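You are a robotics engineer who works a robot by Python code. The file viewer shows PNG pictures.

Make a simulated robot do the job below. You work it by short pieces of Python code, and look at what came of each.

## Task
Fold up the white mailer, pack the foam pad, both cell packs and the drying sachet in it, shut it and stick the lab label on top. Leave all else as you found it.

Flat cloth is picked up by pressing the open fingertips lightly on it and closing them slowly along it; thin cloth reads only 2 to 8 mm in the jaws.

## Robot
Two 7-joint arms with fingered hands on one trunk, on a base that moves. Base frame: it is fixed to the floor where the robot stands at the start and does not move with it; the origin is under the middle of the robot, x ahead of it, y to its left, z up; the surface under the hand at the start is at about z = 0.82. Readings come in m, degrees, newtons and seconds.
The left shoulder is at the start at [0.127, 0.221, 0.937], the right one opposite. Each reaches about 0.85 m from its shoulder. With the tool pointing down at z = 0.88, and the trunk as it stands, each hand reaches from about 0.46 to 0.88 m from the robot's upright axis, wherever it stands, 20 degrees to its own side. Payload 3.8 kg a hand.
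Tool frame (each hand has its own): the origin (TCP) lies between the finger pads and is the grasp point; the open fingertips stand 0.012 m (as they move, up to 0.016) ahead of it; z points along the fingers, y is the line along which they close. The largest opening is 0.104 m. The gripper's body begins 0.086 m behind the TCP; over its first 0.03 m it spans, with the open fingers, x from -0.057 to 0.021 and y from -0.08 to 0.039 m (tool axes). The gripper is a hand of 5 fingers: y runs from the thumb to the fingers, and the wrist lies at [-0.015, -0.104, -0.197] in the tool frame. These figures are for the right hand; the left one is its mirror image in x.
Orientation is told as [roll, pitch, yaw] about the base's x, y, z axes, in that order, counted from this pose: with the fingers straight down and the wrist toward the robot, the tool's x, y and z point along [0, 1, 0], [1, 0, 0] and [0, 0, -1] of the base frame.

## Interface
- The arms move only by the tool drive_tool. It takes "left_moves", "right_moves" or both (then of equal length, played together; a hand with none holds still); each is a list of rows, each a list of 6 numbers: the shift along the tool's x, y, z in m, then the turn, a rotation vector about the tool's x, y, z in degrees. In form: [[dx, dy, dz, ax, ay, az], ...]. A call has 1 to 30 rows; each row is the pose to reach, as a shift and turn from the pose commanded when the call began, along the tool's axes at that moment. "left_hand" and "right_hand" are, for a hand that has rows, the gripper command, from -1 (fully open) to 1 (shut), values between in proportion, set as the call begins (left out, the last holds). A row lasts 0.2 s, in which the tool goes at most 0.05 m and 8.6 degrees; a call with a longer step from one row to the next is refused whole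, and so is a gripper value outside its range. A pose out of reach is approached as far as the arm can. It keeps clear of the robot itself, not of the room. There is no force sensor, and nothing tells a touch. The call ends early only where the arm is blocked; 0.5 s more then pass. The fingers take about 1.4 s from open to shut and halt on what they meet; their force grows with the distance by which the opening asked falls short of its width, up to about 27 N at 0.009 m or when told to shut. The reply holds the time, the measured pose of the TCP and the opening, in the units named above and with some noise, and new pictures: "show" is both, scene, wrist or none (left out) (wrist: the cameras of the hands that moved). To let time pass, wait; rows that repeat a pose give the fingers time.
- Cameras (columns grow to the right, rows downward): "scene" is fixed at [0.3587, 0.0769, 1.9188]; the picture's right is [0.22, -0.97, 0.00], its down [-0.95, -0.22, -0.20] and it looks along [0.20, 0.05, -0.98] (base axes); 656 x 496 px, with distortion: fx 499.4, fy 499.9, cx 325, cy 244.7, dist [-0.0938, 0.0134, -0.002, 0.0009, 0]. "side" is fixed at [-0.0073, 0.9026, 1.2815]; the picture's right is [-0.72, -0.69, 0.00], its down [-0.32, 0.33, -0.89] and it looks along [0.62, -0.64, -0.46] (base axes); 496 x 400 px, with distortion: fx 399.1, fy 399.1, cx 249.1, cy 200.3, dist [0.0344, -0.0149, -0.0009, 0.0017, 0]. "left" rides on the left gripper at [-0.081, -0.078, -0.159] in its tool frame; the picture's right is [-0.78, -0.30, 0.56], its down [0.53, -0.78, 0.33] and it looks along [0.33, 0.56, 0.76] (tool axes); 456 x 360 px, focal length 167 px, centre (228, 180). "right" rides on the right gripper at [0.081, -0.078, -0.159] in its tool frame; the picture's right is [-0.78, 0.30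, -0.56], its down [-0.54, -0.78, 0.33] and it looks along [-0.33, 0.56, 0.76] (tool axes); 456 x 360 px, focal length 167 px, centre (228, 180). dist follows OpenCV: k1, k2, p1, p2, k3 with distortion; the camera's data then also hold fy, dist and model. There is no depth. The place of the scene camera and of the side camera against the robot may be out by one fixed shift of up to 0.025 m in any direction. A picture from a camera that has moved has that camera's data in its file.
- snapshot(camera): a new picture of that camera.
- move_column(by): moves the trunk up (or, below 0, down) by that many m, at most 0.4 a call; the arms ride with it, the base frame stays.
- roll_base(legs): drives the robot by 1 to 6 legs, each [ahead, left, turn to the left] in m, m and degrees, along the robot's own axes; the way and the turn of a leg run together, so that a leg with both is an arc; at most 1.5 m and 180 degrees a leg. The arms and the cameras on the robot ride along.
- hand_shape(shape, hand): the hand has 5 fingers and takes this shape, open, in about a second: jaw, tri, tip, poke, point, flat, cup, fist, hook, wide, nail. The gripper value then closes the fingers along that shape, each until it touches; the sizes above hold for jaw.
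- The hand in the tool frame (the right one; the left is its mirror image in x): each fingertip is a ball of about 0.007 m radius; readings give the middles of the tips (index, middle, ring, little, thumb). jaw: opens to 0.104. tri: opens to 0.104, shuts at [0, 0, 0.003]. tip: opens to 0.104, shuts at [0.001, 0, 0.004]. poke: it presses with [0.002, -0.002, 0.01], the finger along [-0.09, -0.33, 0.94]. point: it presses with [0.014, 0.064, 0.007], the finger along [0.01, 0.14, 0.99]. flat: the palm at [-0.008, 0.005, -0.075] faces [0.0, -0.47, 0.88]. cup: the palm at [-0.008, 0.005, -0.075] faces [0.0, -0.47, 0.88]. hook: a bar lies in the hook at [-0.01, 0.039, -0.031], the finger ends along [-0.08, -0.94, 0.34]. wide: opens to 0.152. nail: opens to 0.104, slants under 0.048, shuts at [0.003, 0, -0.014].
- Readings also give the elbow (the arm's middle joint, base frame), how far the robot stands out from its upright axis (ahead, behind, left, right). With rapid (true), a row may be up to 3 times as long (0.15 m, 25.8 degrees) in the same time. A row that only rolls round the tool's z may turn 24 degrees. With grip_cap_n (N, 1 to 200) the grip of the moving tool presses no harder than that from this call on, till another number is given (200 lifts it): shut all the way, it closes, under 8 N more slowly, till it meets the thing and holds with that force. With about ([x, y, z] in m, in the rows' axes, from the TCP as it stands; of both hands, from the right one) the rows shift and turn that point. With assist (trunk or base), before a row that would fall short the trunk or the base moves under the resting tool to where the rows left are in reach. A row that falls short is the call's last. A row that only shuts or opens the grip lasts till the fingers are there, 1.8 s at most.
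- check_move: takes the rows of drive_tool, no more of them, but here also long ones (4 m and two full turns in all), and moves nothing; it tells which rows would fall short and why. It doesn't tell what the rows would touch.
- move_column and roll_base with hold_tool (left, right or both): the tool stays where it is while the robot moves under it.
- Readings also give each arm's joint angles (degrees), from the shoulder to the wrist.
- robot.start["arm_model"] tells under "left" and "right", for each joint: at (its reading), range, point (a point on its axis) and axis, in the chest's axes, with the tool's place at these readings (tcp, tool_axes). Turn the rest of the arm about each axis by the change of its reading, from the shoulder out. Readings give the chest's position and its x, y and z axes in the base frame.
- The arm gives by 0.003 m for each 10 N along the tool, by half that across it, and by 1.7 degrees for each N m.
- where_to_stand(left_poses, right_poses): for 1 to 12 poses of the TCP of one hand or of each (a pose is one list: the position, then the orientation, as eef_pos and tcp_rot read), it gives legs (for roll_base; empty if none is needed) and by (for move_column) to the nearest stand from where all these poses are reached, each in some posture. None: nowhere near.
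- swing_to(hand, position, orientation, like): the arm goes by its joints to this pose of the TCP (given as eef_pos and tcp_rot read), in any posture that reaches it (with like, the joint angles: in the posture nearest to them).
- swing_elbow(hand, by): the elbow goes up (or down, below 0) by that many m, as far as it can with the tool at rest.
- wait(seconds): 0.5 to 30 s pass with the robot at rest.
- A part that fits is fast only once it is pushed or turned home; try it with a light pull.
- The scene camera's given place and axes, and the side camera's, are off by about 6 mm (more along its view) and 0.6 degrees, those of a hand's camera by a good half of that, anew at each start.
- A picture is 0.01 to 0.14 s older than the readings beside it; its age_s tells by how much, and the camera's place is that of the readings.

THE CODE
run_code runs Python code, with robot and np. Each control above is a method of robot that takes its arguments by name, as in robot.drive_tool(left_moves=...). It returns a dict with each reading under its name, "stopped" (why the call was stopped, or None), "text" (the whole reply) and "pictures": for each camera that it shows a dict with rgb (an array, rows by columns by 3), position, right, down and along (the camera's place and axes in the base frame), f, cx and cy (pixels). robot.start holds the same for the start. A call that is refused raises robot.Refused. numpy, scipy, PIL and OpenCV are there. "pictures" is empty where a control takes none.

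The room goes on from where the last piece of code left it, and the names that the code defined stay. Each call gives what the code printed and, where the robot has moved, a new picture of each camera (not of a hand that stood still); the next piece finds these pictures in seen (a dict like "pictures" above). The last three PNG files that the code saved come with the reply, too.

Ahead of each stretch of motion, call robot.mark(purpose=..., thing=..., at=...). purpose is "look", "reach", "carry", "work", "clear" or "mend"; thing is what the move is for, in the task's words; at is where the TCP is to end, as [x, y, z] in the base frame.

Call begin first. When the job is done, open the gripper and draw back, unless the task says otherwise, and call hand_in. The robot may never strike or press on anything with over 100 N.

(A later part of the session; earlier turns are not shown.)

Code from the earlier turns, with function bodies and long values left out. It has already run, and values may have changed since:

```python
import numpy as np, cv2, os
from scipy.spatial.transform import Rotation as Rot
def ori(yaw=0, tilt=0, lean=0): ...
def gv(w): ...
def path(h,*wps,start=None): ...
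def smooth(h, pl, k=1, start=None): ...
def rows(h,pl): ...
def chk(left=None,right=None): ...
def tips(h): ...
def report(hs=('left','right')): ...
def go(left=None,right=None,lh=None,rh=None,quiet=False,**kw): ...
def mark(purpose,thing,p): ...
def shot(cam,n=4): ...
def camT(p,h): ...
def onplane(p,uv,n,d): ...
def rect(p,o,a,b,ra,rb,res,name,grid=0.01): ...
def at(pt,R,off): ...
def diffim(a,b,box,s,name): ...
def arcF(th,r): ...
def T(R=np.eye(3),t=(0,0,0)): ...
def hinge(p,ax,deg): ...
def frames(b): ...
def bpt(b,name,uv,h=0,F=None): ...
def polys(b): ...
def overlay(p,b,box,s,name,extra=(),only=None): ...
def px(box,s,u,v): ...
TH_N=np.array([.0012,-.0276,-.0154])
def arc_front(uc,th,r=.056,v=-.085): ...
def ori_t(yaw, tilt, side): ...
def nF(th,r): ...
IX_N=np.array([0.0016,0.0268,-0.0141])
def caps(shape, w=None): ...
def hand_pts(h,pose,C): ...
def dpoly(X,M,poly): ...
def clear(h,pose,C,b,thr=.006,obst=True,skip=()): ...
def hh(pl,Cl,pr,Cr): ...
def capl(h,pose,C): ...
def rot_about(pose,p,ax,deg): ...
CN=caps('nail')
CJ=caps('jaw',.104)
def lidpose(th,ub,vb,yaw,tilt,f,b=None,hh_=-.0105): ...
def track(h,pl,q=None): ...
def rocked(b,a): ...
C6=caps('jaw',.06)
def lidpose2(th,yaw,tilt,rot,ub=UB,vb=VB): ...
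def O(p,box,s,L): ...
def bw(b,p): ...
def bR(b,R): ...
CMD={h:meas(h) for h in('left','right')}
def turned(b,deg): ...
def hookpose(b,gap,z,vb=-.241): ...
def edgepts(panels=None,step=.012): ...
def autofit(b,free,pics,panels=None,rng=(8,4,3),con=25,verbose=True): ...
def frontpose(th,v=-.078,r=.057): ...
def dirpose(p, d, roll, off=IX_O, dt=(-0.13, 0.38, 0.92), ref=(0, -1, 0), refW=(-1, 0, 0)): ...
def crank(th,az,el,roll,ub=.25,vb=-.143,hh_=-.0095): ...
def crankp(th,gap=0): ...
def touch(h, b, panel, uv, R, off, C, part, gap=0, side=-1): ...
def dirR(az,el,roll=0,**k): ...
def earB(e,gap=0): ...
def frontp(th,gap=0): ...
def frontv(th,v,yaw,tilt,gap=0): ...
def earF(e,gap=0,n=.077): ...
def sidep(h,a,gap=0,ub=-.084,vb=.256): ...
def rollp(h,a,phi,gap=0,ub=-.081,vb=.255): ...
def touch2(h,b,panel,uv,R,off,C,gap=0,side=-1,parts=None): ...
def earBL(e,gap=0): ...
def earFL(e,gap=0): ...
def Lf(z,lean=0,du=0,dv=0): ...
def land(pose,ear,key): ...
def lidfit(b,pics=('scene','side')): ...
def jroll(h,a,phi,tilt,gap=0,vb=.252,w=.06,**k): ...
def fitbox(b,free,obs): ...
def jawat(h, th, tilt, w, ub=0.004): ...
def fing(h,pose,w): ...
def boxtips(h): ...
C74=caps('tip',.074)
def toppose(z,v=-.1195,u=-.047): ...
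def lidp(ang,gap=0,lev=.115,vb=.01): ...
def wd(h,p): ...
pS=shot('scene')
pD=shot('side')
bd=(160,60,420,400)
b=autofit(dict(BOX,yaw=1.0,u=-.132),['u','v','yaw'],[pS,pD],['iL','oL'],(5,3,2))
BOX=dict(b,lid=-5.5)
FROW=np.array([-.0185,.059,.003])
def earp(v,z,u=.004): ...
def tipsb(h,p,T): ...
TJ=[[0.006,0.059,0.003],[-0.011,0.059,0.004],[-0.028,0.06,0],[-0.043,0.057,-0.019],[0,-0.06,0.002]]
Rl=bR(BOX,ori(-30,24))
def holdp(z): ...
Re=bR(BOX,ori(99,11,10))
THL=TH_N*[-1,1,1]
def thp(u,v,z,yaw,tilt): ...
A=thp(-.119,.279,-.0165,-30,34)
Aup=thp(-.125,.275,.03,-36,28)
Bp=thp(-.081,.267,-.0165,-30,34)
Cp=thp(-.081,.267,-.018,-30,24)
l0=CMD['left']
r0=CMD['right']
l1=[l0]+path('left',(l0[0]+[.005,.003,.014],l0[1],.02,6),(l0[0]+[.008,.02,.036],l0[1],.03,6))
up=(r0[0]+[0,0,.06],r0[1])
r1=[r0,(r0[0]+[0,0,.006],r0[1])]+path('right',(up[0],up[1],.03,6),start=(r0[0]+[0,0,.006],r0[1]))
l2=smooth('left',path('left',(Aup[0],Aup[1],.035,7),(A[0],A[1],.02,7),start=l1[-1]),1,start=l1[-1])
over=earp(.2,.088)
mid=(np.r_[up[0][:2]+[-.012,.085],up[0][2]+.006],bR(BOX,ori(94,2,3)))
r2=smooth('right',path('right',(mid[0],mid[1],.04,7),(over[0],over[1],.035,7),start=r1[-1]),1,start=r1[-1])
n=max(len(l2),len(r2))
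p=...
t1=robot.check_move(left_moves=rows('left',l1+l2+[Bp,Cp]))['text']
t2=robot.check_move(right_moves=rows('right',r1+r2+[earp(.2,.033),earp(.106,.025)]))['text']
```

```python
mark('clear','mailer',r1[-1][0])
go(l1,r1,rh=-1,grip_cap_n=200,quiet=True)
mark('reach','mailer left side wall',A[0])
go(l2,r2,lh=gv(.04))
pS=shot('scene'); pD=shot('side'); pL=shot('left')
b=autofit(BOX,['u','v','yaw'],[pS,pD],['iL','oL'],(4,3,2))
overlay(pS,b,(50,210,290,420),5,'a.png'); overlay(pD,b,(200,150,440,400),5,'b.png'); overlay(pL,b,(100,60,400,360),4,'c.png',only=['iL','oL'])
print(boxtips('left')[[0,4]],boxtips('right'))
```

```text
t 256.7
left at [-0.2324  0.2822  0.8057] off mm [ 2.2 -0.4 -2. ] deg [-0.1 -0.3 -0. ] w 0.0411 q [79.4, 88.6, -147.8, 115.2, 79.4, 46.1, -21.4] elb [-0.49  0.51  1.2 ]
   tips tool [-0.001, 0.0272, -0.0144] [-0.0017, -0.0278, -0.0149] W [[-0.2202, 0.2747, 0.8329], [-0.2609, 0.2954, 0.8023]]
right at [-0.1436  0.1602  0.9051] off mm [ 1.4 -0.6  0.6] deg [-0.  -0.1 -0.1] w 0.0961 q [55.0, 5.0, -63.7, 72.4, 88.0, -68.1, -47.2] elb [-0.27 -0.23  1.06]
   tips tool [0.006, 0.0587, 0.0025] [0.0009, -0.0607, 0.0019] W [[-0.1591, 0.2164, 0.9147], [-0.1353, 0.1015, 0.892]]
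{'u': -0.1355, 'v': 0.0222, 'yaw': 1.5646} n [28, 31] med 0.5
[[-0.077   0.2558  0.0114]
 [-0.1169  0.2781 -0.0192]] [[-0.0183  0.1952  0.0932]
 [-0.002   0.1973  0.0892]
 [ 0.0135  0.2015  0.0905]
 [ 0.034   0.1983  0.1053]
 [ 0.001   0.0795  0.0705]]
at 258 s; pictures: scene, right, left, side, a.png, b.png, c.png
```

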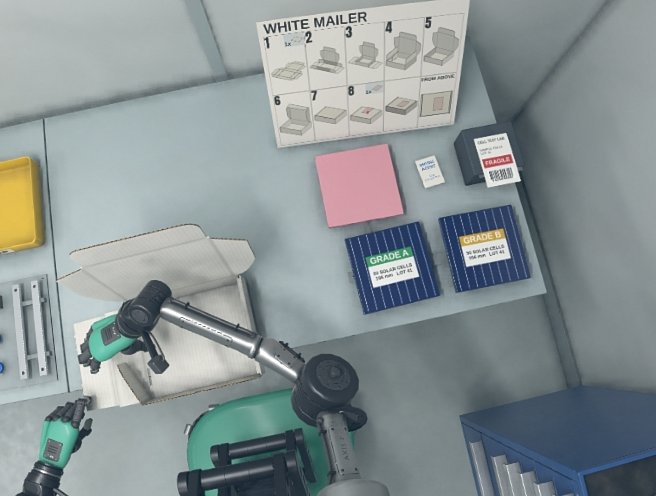

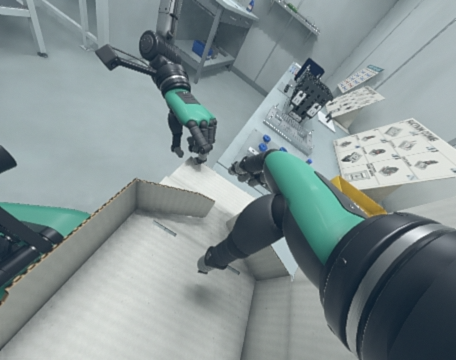

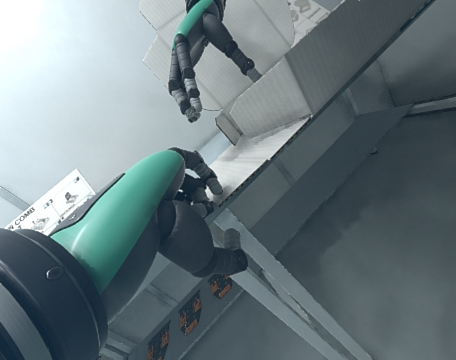

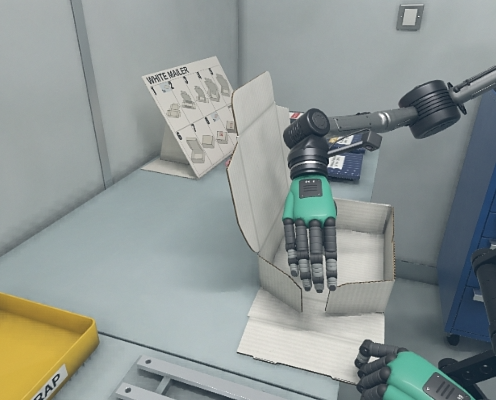

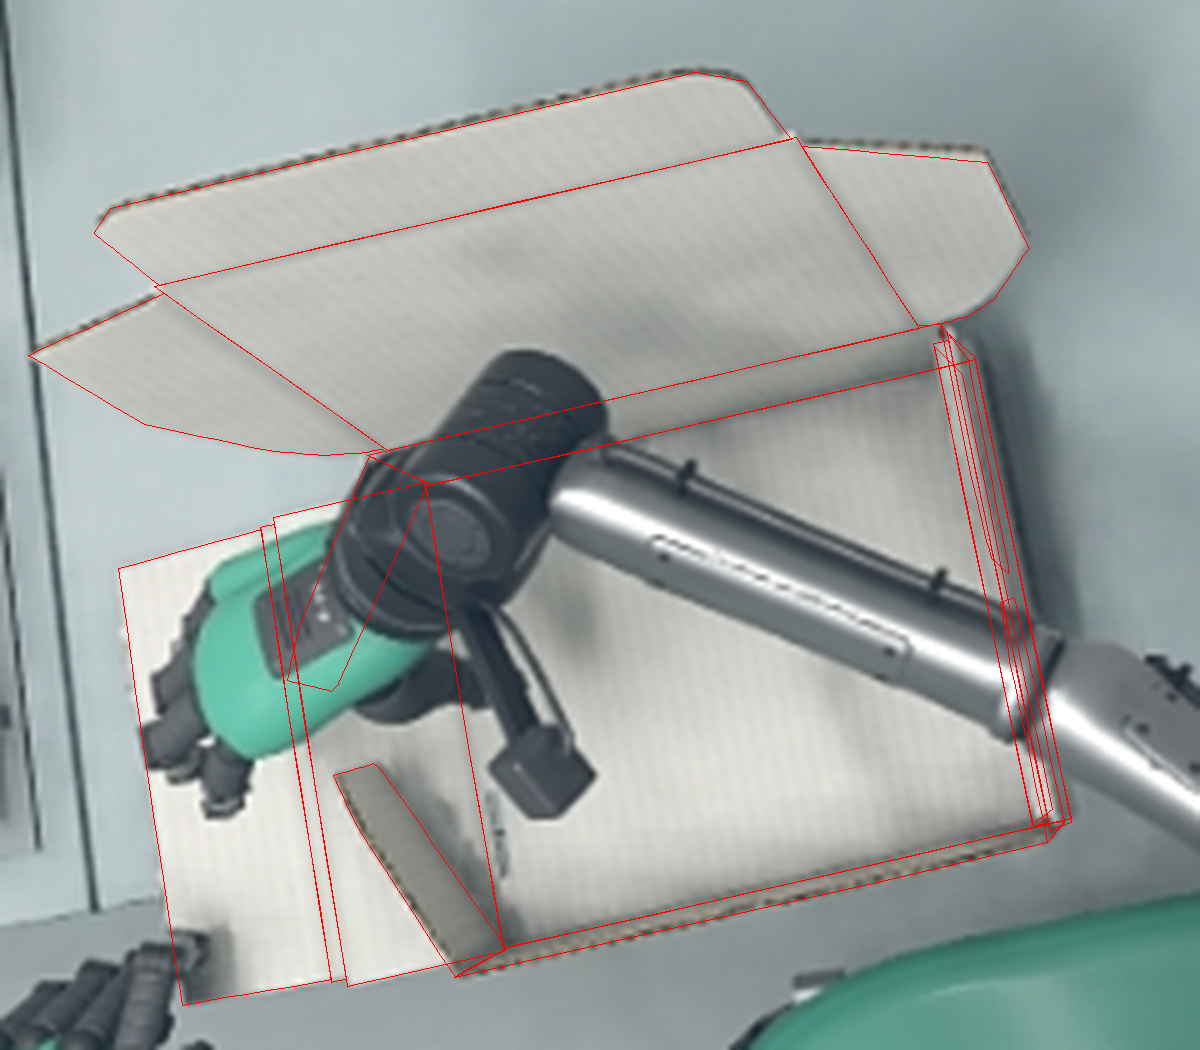

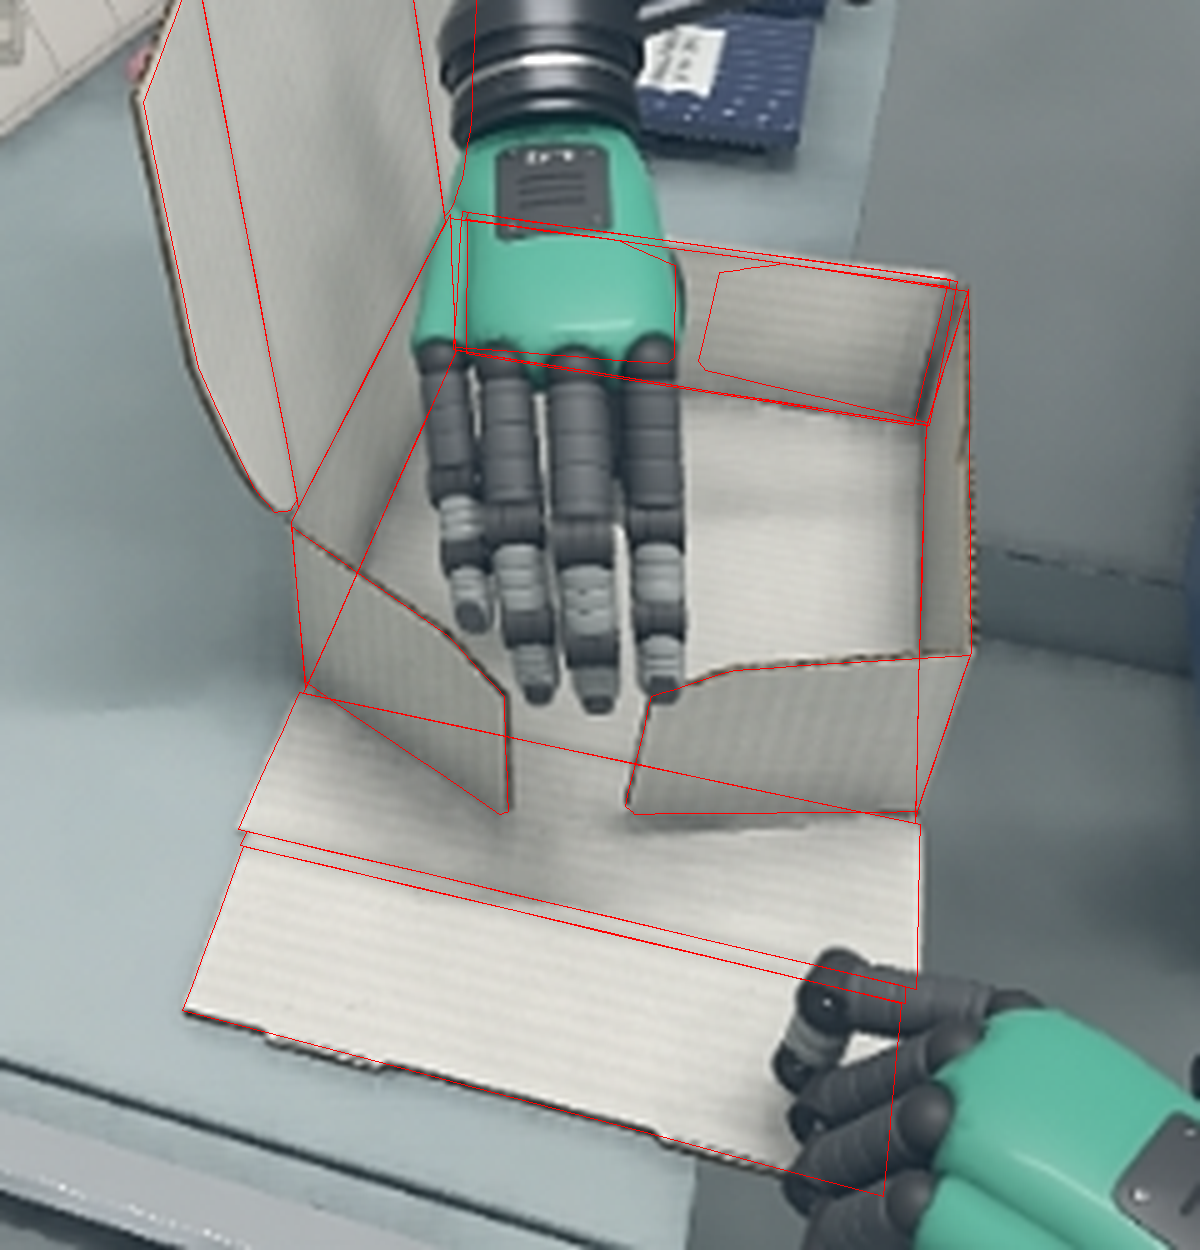

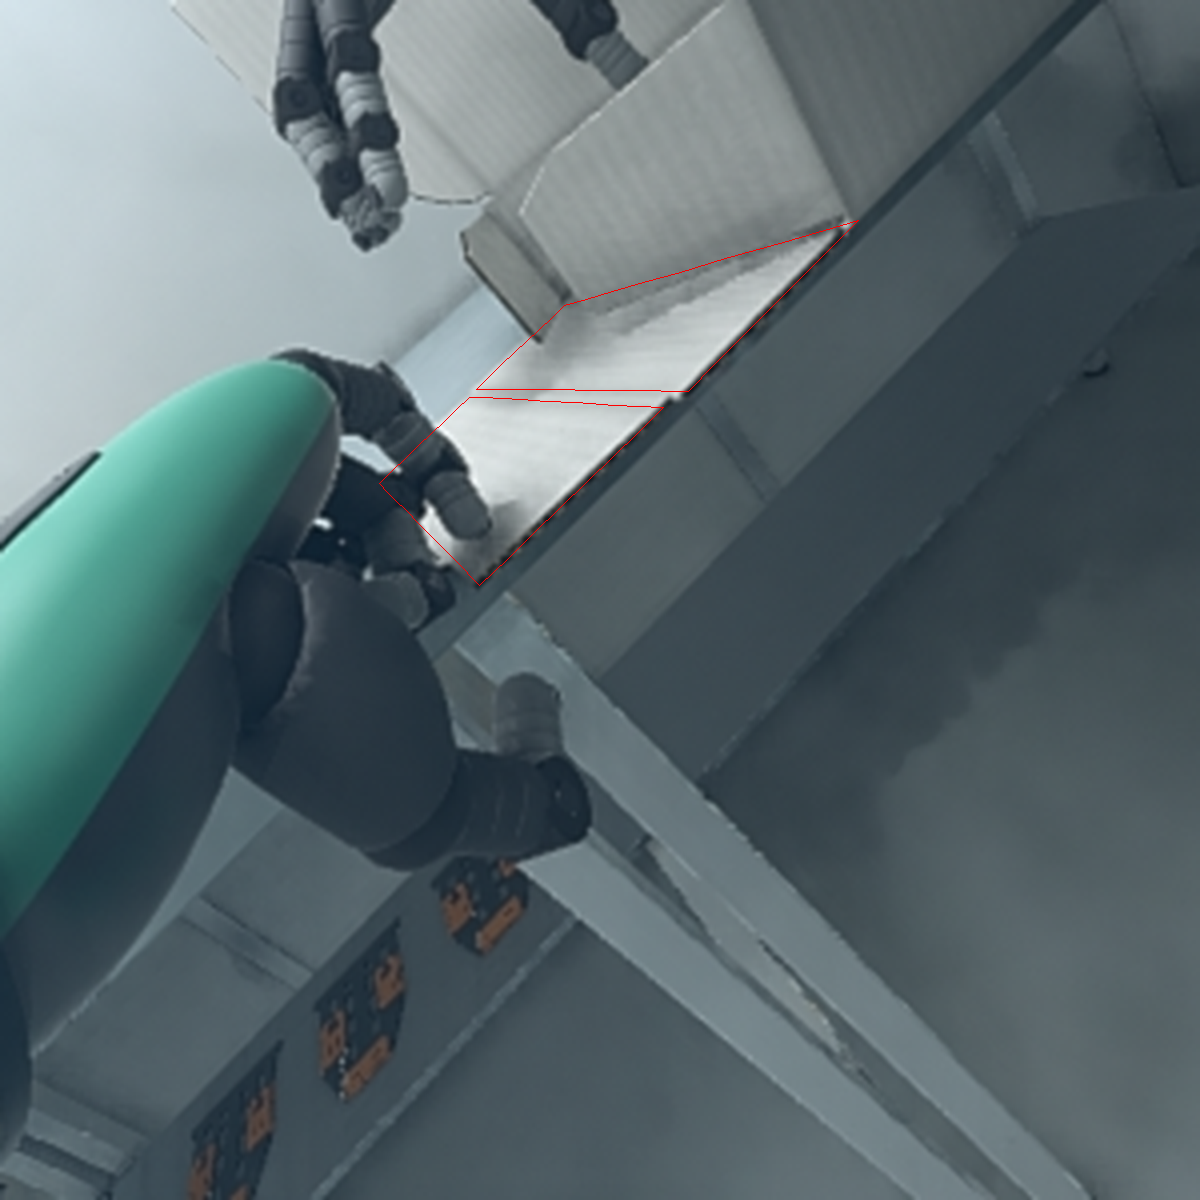

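```python
BOX=dict(b,u=-.1345,yaw=1.8)
Bp=thp(-.080,.267,-.015,-30,34); Cp=thp(-.080,.267,-.0175,-30,24)
l=path('left',(Bp[0],Bp[1],.02,6),(Cp[0],Cp[1],.01,5))
r=path('right',(earp(.199,.06)[0],Re,.02,6),(earp(.195,.033)[0],Re,.015,6))
sw=[earp(v,z) for v,z in ((.185,.032),(.17,.032),(.152,.032),(.134,.032),(.118,.032),(.107,.031),(.106,.025),(.106,.0185))]
print(len(l),len(r)); print(tipsb('right',sw[-1],TJ))
ra=[sidep('left',a)[0] for a in (0,10,20,30,40,50,60,70)]+[rollp('left',a,p)[0] for a,p in((70,15),(80,22),(88,30))]
print(robot.check_move(left_moves=rows('left',l+ra))['text'])
mark('work','mailer left ears',sw[-1][0])
go(l,r+[r[-1]]*max(0,len(l)-len(r))+sw)
pS=shot('scene'); pD=shot('side'); pR=shot('right')
b=autofit(BOX,['u','v','yaw'],[pS,pD],['iL','oL'],(4,3,2)); b.update(eFL=107,eBL=107)
overlay(pS,b,(50,210,290,420),5,'a.png'); overlay(pD,b,(200,150,440,400),5,'b.png')
print(boxtips('left')[[0,4]],boxtips('right'))
```

```text
5 4
[[-0.0198  0.102   0.0228]
 [-0.0035  0.105   0.0188]
 [ 0.0137  0.108   0.0199]
 [ 0.0324  0.1045  0.0351]
 [ 0.0015 -0.013   0.0003]]
every row is in reach
left fingertips at the last pose, as now bent (base frame): [[0.214, 0.368, 0.971], [0.197, 0.408, 0.988], [0.207, 0.423, 0.995], [0.214, 0.432, 1.0], [0.185, 0.409, 0.949]]
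t 262.5
left at [-0.1939  0.2711  0.8076] off mm [ 0.6 -1.6  6.4] deg [-0.6 -1.1 -0. ] w 0.0398 q [76.5, 88.6, -133.1, 118.4, 94.4, 27.0, -31.0] elb [-0.49  0.5   1.2 ]
   tips tool [-0.001, 0.0272, -0.0144] [-0.0017, -0.0278, -0.0149] W [[-0.1781, 0.2615, 0.8322], [-0.2225, 0.2845, 0.8092]]
right at [-0.1421  0.0671  0.8415] off mm [-0.4  0.1  6.5] deg [-0.4 -0.4 -0.1] w 0.0958 q [48.2, 17.6, -62.1, 77.3, 91.0, -68.2, -57.4] elb [-0.3  -0.29  1.04]
   tips tool [0.006, 0.0587, 0.0025] [0.0009, -0.0607, 0.0019] W [[-0.1578, 0.1233, 0.8507], [-0.1337, 0.0083, 0.8289]]
{'u': -0.1352, 'v': 0.0211, 'yaw': 1.6142} n [32, 28] med 0.34
[[-0.0361  0.2406  0.0107]
 [-0.0797  0.2649 -0.0123]] [[-0.0201  0.1019  0.0292]
 [-0.0038  0.1041  0.0253]
 [ 0.0116  0.1083  0.0266]
 [ 0.0321  0.1055  0.0416]
 [ 0.0003 -0.0139  0.0074]]
at 263 s; pictures: scene, right, left, side, a.png, b.png
```

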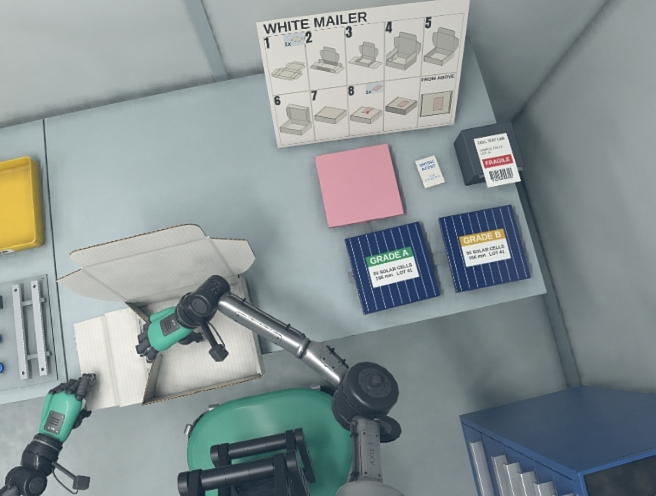

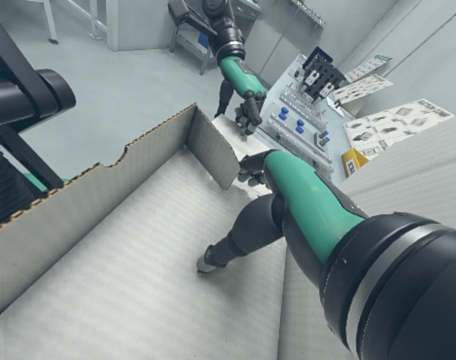

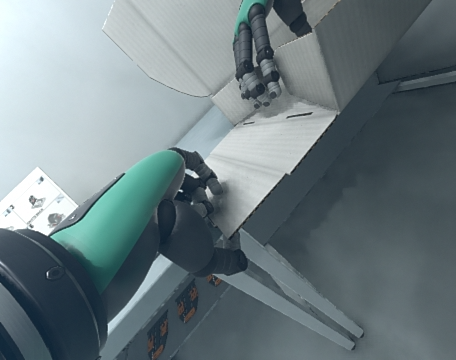

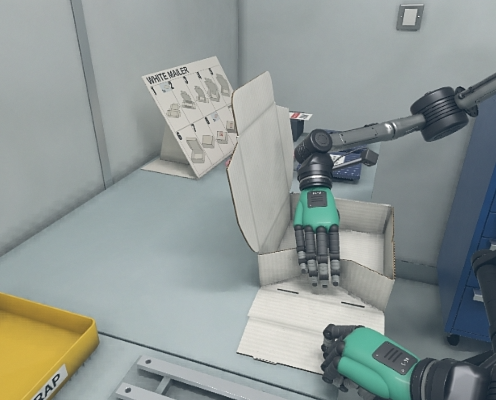

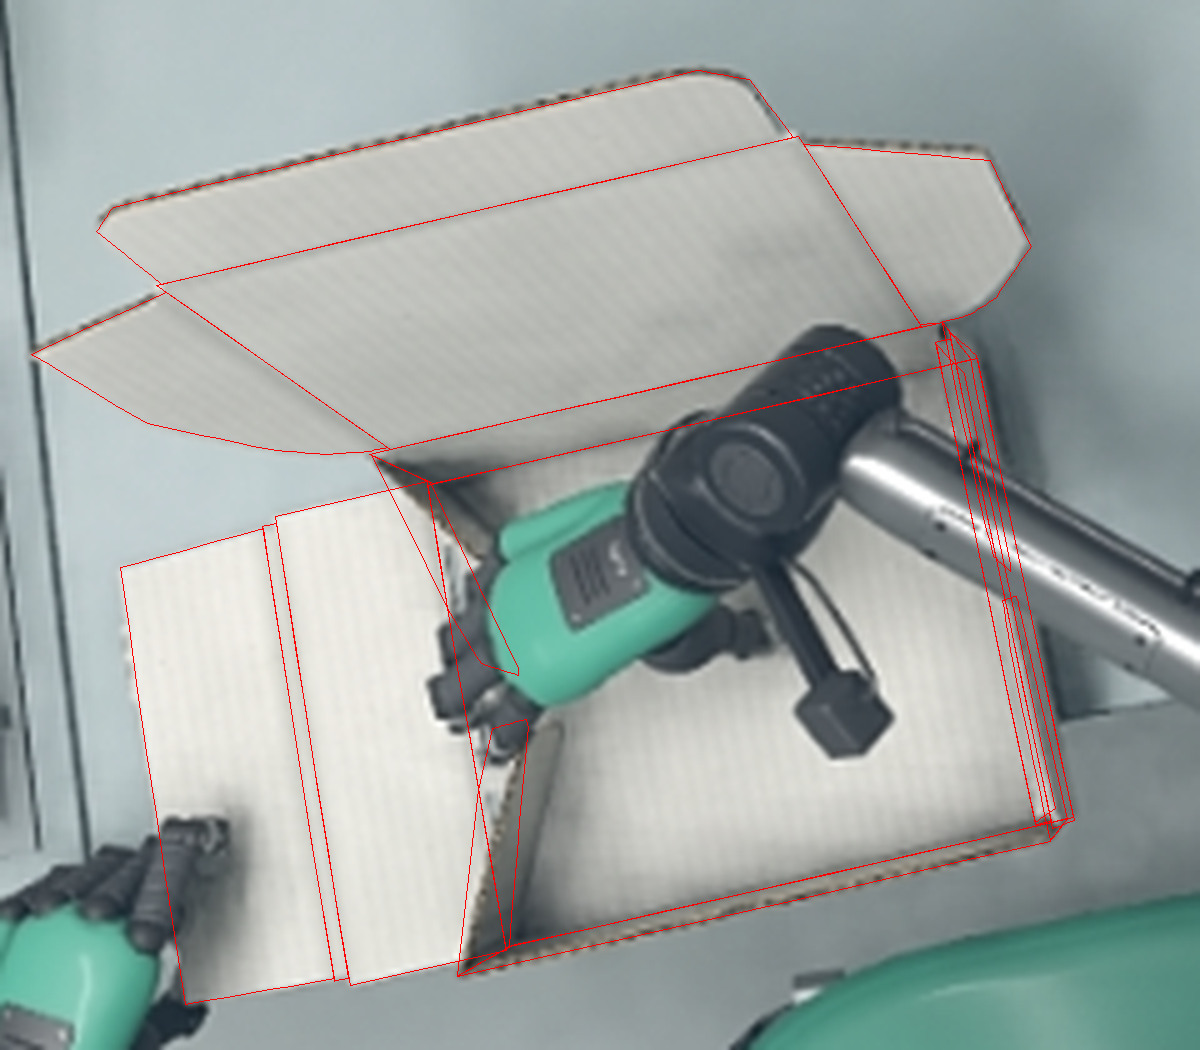

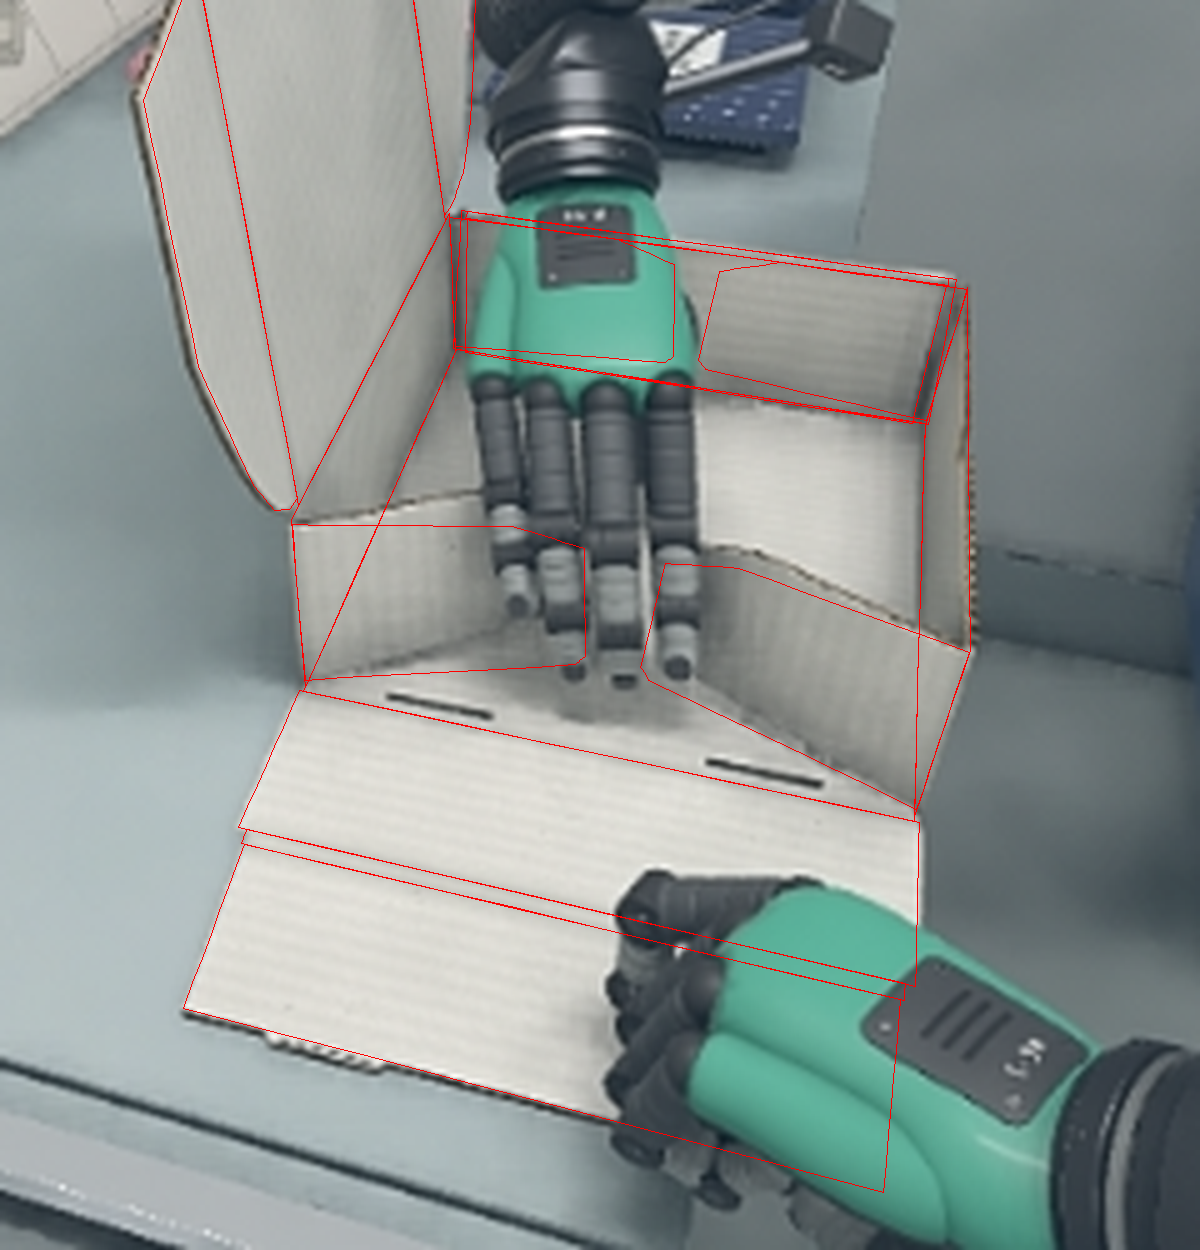

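```python
BOX=dict(b,eFL=115,eBL=115)
seq=[sidep('left',a) for a in (0,8,16,25,34,43,52,60)]+[rollp('left',a,p) for a,p in((62,14),(69,20),(76,26),(83,30),(89,34))]
for p,bb in seq:
    print(round(bb['oL']),tipsb('left',p,[TH_N])[0],clear('left',p,CN,bb,.008),hh(p,CN,CMD['right'],CJ),clear('right',CMD['right'],CJ,bb,.012,skip=('eFL','eBL','base')), np.degrees(Rot.from_matrix(p[1]@CMD['left'][1].T).magnitude()).round())
```

```text
0 [-0.084   0.256  -0.0165] {'thumb/iL': 6, 'index/iL': 6, 'index/table': 8} (103, 'index', 'middle') {'thumb/table': -7} 16.0
8 [-0.084   0.2563  0.0068] {'thumb/iL': 1} (103, 'index', 'middle') {'thumb/table': -7} 18.0
16 [-0.084   0.2541  0.0251] {'thumb/iL': 1} (103, 'index', 'middle') {'thumb/table': -7} 20.0
25 [-0.084   0.2486  0.045 ] {'thumb/iL': 1} (102, 'index', 'middle') {'thumb/table': -7} 23.0
34 [-0.084   0.24    0.0638] {'thumb/iL': 1} (99, 'index', 'middle') {'thumb/table': -7} 26.0
43 [-0.084   0.2286  0.081 ] {'thumb/iL': 1} (99, 'index', 'middle') {'thumb/table': -7} 29.0
52 [-0.084   0.2147  0.0962] {'thumb/iL': 1} (95, 'index', 'index') {'thumb/table': -7} 33.0
60 [-0.084   0.2004  0.1077] {'thumb/iL': 1} (92, 'index', 'index') {'thumb/table': -7} 36.0
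62 [-0.081   0.1842  0.117 ] {'thumb/iL': 1} (88, 'index', 'index') {'thumb/table': -7} 40.0
69 [-0.081   0.1636  0.125 ] {'thumb/iL': 1} (84, 'index', 'index') {'thumb/table': -7} 42.0
76 [-0.081   0.142   0.1291] {'thumb/iL': 1} (76, 'index', 'palm') {'thumb/table': -7} 45.0
83 [-0.081   0.1221  0.1296] {'thumb/iL': 1} (71, 'index', 'palm') {'little/oL': 11, 'thumb/table': -7} 49.0
89 [-0.081   0.1047  0.1273] {'thumb/iL': 1} (65, 'curled', 'palm') {'ring/oL': 10, 'middle/oL': 9, 'little/oL': 8, 'thumb/table': -7} 52.0
at 263 s; pictures: none, as the robot has not moved
```

```python
l0=CMD['left']
first=thp(-.082,.262,-.0135,-35,29)
pl=[first]+path('left',(seq[1][0][0],seq[1][0][1],.02,6),start=first)+[s[0] for s in seq[2:]]
mark('work','mailer left side wall',pl[-1][0])
go(pl)
pS=shot('scene'); pD=shot('side'); pR=shot('right'); bb=seq[-1][1]
overlay(pS,bb,(50,210,290,420),5,'a.png'); overlay(pD,bb,(200,130,440,380),5,'b.png'); overlay(pR,bb,(60,0,360,300),4,'c.png',only=['oL','iL','F'])
```

```text
t 266.5
left at [-0.2125  0.0926  0.9468] off mm [-0.2 -0.2  0.8] deg [ 0.  -0.4  0. ] w 0.0406 q [63.8, 80.0, -87.8, 128.7, -50.7, 27.5, 107.7] elb [-0.44  0.5   1.19]
   tips tool [-0.001, 0.0272, -0.0144] [-0.0041, -0.0286, -0.0156] W [[-0.2103, 0.0738, 0.9711], [-0.2224, 0.1238, 0.9493]]
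at 267 s; pictures: scene, right, left, side, a.png, b.png, c.png
```

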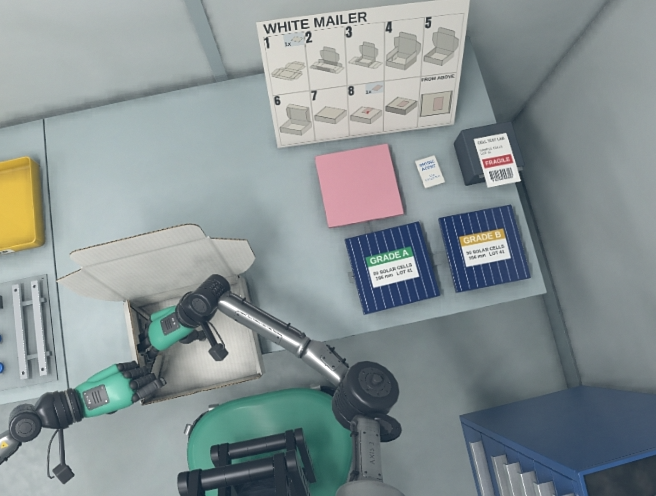

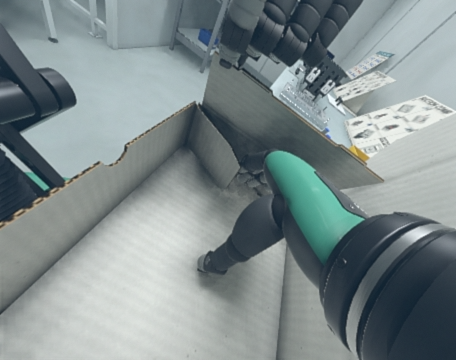

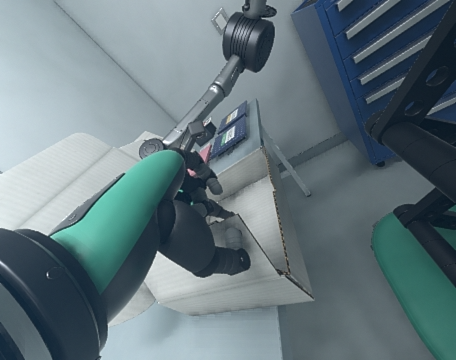

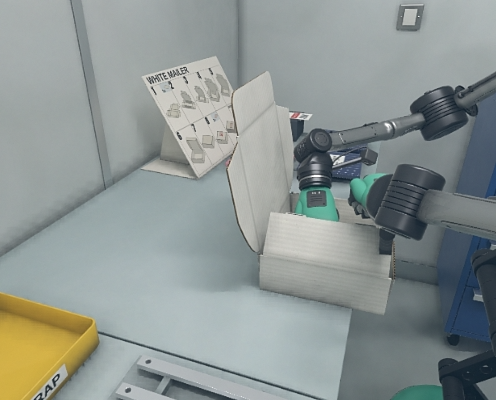

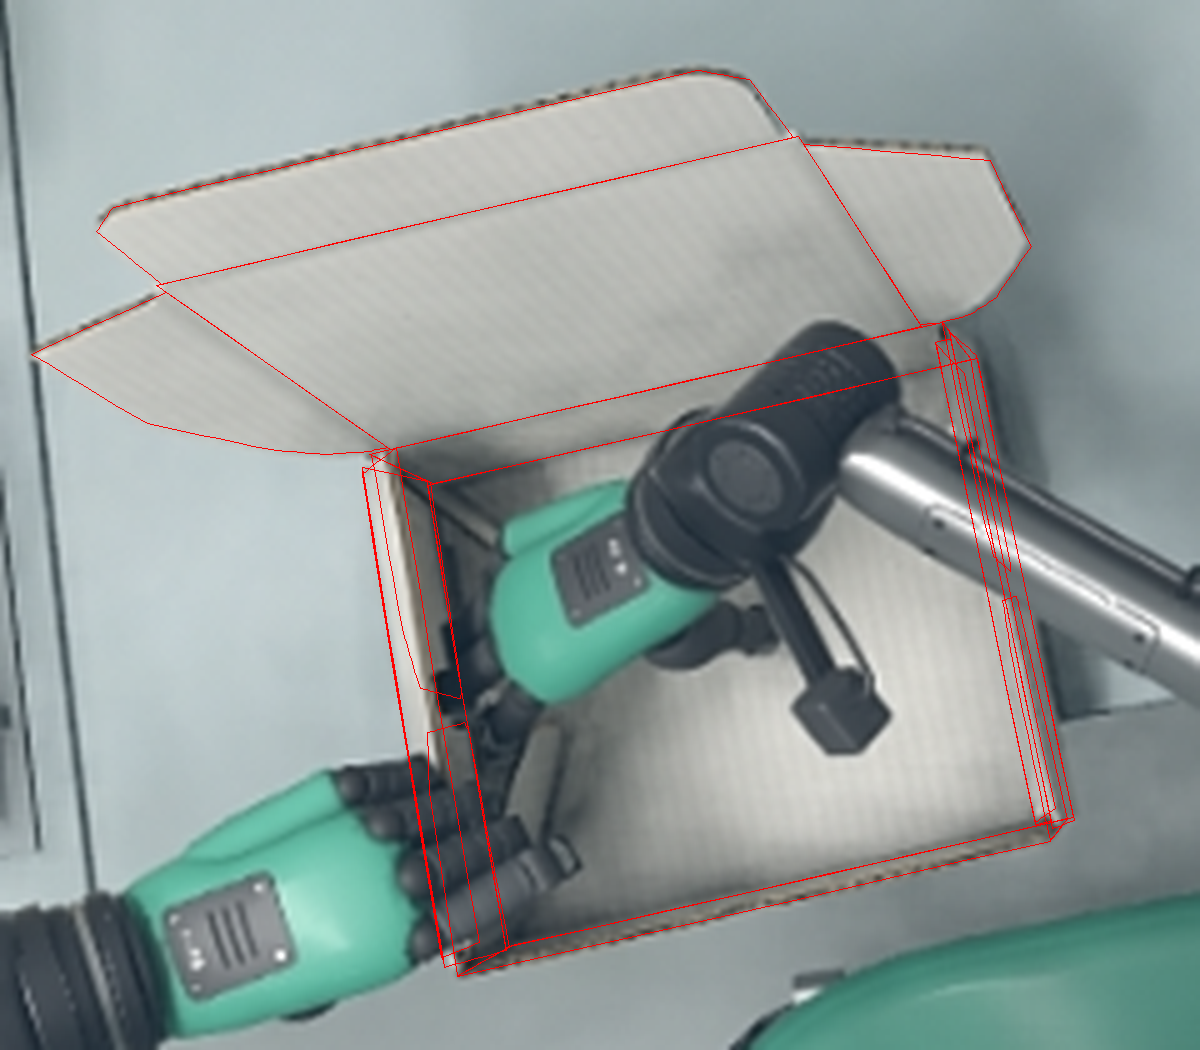

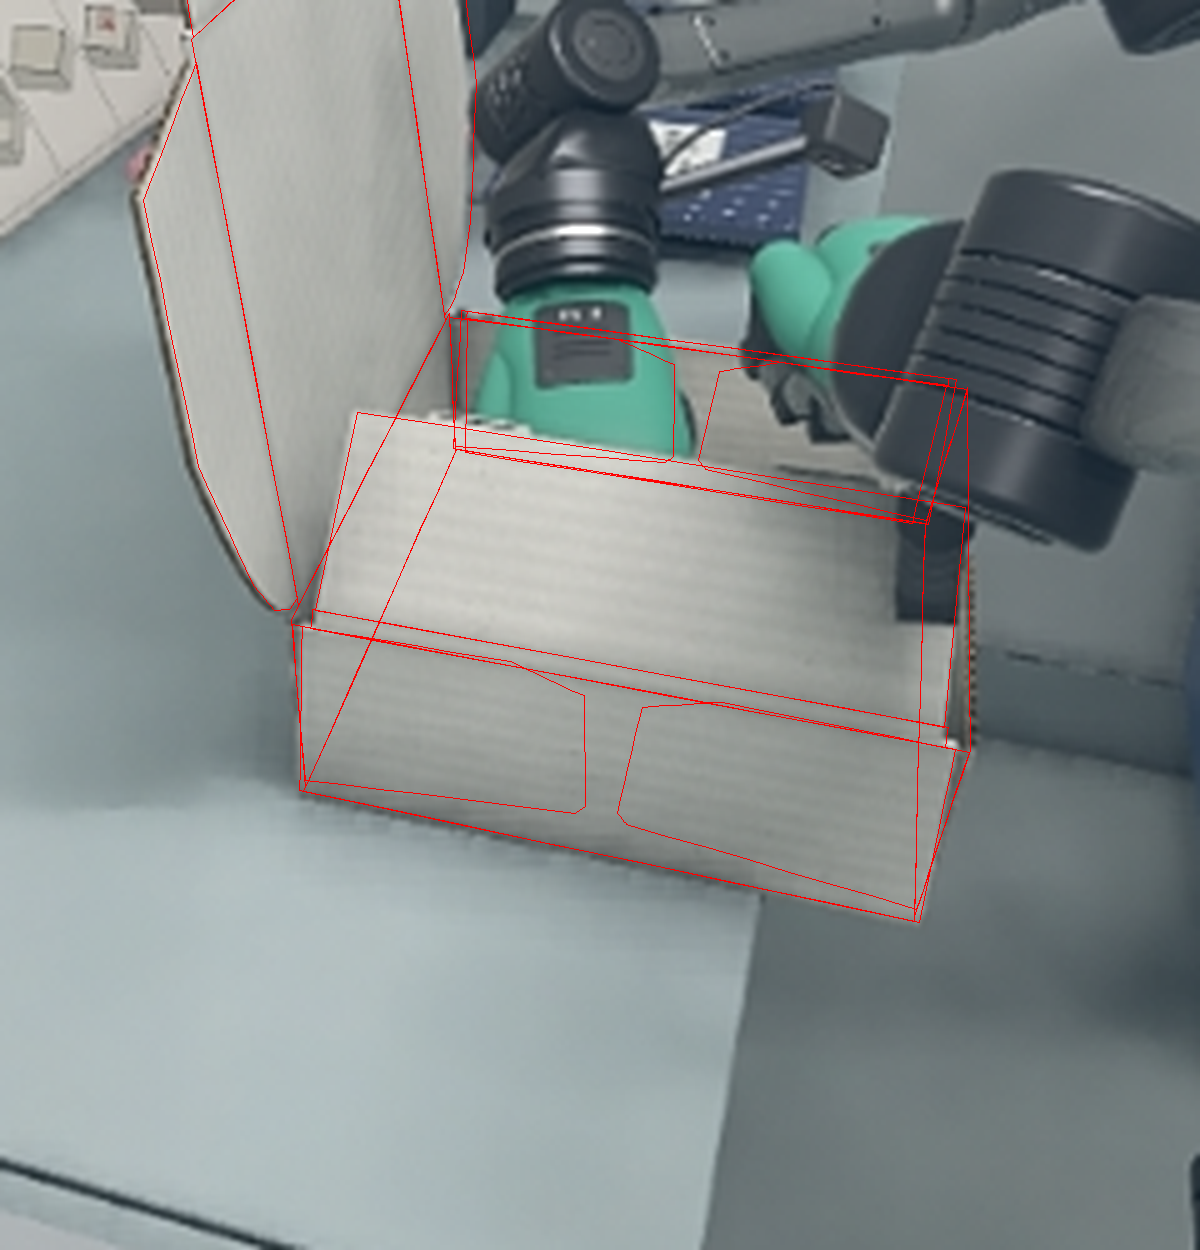

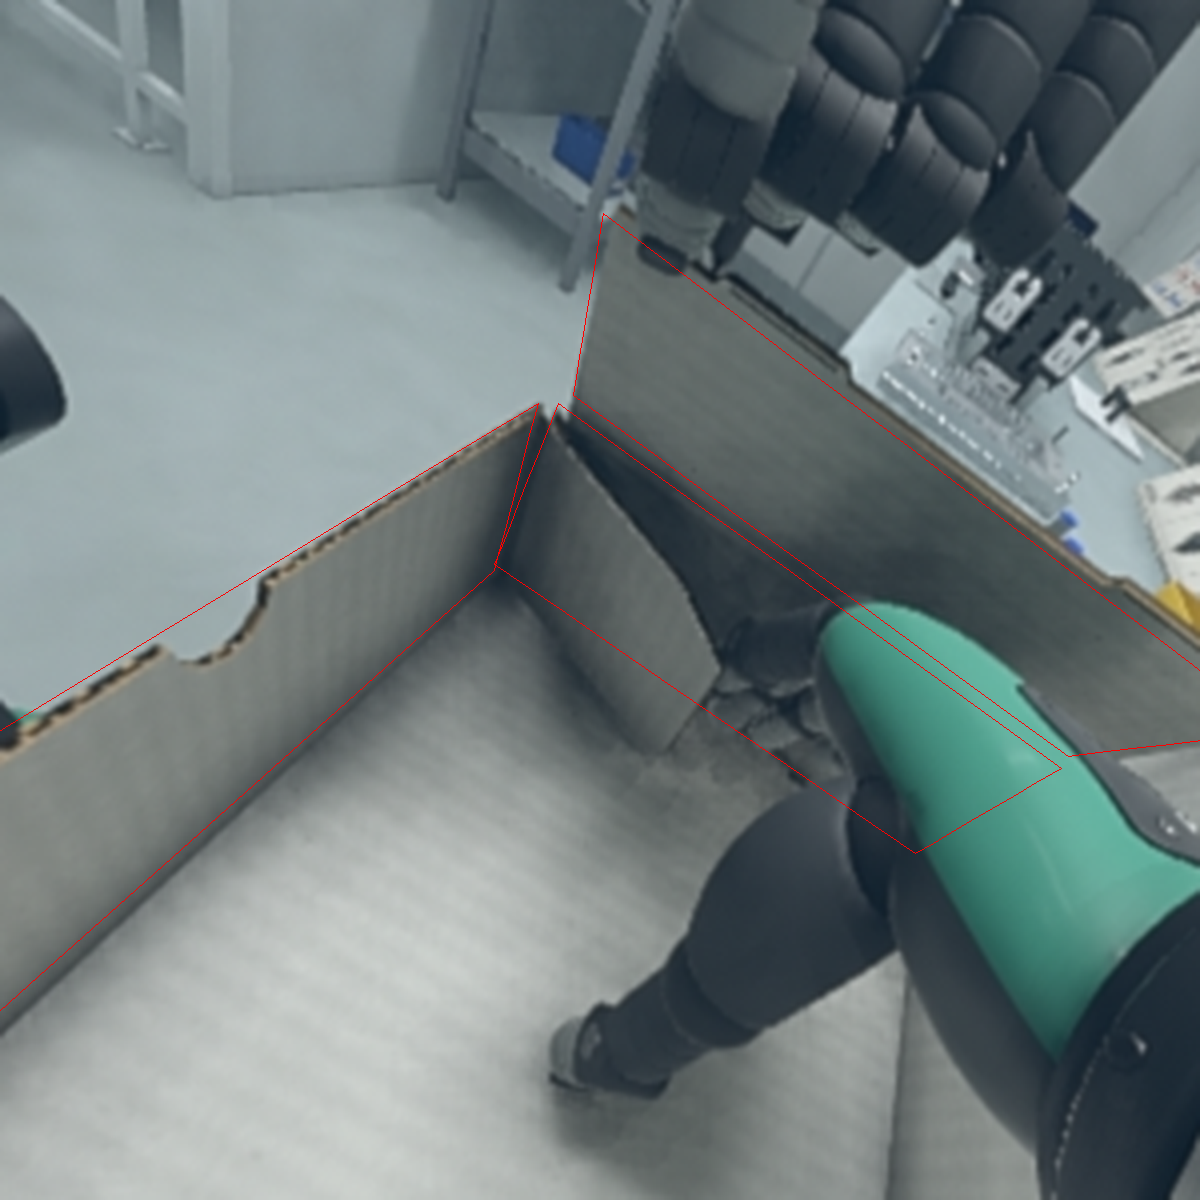

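```python
rest=dict(BOX,oL=45,sL=8,iL=8,eFL=80,eBL=80)
pj,_=jroll('left',45,16,26,gap=.045); print(pj[0],fing('left',pj,.06),clear('left',pj,CJ,rest,.03))
w1=thp(-.081,.2,.122,-80,27); w2=thp(-.07,.285,.118,-84,26)
l=smooth('left',path('left',(w1[0],w1[1],.028,6),(w2[0],w2[1],.035,6),(pj[0],pj[1],.035,6)),1)
for p in l: print(tipsb('left',p,[TH_N,IX_N]).tolist(),clear('left',p,CN,rest,.012))
r0=CMD['right']; tp=r0[0]+r0[1]@np.array([0,-.0605,.002]); ax=r0[1][:,0]
tl=[rot_about(r0,tp,ax,a) for a in(-6,-13,-20,-26)]
print(tipsb('right',tl[-1],TJ))
Rc=bR(BOX,ori(28,0)); hold=(bw(BOX,(.0,-.025,.013-.007)),Rc); hup=(hold[0]+[0,0,.03],Rc)
C5=caps('jaw',.05)
s0=(tl[-1][0]+[0,0,.014],tl[-1][1])
r2=[s0]+smooth('right',path('right',(hup[0],Rc,.03,8),(hold[0]+[0,0,.008],Rc,.012,8),start=s0),1,start=s0)+[hold]
for p in r2: print(clear('right',p,C5,rest,.012),clear('right',p,CJ,rest,.005))
print(robot.check_move(left_moves=rows('left',l))['text'],robot.check_move(right_moves=rows('right',tl+r2))['text'])
rs=[jroll('left',*x)[0] for x in [(47,20,26),(60,28,24),(75,36,20),(91,48,14),(91,66,10),(91,84,6),(90,102,3),(90,120,0)]]
print([hh(p,C6,hold,C5) for p in rs]); print([fing('left',p,.06).tolist() for p in rs])
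```

```text
[-0.15663937  0.32172268  0.87271152] [-0.002   0.2661  0.0638] {'thumb/table': 16}
[[-0.081, 0.1286, 0.126], [-0.0736, 0.0792, 0.1477]] {}
[[-0.081, 0.1524, 0.1247], [-0.0734, 0.1033, 0.147]] {}
[[-0.081, 0.1762, 0.1233], [-0.0731, 0.1275, 0.1463]] {'thumb/iL': 3}
[[-0.0801, 0.2011, 0.122], [-0.0723, 0.1526, 0.1453]] {'thumb/iL': 1}
[[-0.0773, 0.2284, 0.1207], [-0.0703, 0.1797, 0.1439]] {'thumb/iL': 9}
[[-0.0737, 0.2567, 0.1193], [-0.0678, 0.2077, 0.1423]] {}
[[-0.0663, 0.2819, 0.1129], [-0.0616, 0.2327, 0.1357]] {}
[[-0.0514, 0.3009, 0.0963], [-0.0484, 0.2515, 0.119]] {}
[[-0.0328, 0.3168, 0.0746], [-0.0315, 0.2673, 0.0973]] {}
[[-0.0142, 0.3326, 0.053], [-0.0146, 0.2832, 0.0756]] {}
[[-0.0074  0.0833  0.0713]
 [ 0.0089  0.0866  0.0676]
 [ 0.0263  0.088   0.0684]
 [ 0.0454  0.0772  0.0789]
 [ 0.0023 -0.0121  0.0005]]
{'wrist/dR': 7} {}
{} {}
{} {}
{} {}
{} {}
{} {}
{} {}
{} {}
{} {}
{} {}
{} {}
{} {}
{'thumb/base': 3, 'ring/base': 7, 'middle/base': 3, 'index/base': 3, 'thumb/table': 4, 'ring/table': 9, 'middle/table': 5, 'index/table': 5} {'thumb/base': 3, 'middle/base': 3, 'index/base': 3, 'thumb/table': 4, 'middle/table': 5, 'index/table': 5}
{'thumb/base': -5, 'ring/base': -1, 'middle/base': -5, 'index/base': -5, 'thumb/table': -4, 'ring/table': 1, 'middle/table': -3, 'index/table': -3} {'thumb/base': -5, 'ring/base': -1, 'middle/base': -5, 'index/base': -5, 'thumb/table': -4, 'ring/table': 1, 'middle/table': -3, 'index/table': -3}
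every row is in reach
left fingertips at the last pose, as now bent (base frame): [[0.169, 0.592, 0.897], [0.158, 0.634, 0.913], [0.17, 0.648, 0.92], [0.178, 0.656, 0.925], [0.145, 0.636, 0.873]] every row is in reach
right fingertips at the last pose, as now bent (base frame): [[0.347, 0.374, 0.825], [0.361, 0.365, 0.825], [0.375, 0.356, 0.828], [0.387, 0.345, 0.848], [0.284, 0.275, 0.828]]
[(201, 'middle', 'palm'), (166, 'index', 'cam'), (124, 'index', 'cam'), (81, 'middle', 'palm'), (63, 'middle', 'palm'), (49, 'middle', 'palm'), (43, 'middle', 'palm'), (37, 'middle', 'palm')]
[[-0.002, 0.2184, 0.0936], [-0.002, 0.1805, 0.1167], [-0.002, 0.134, 0.1248], [-0.002, 0.0895, 0.1166], [-0.002, 0.0776, 0.1043], [-0.002, 0.0699, 0.0891], [-0.002, 0.0685, 0.0734], [-0.002, 0.0706, 0.0567]]
at 269 s; pictures: scene, side
```

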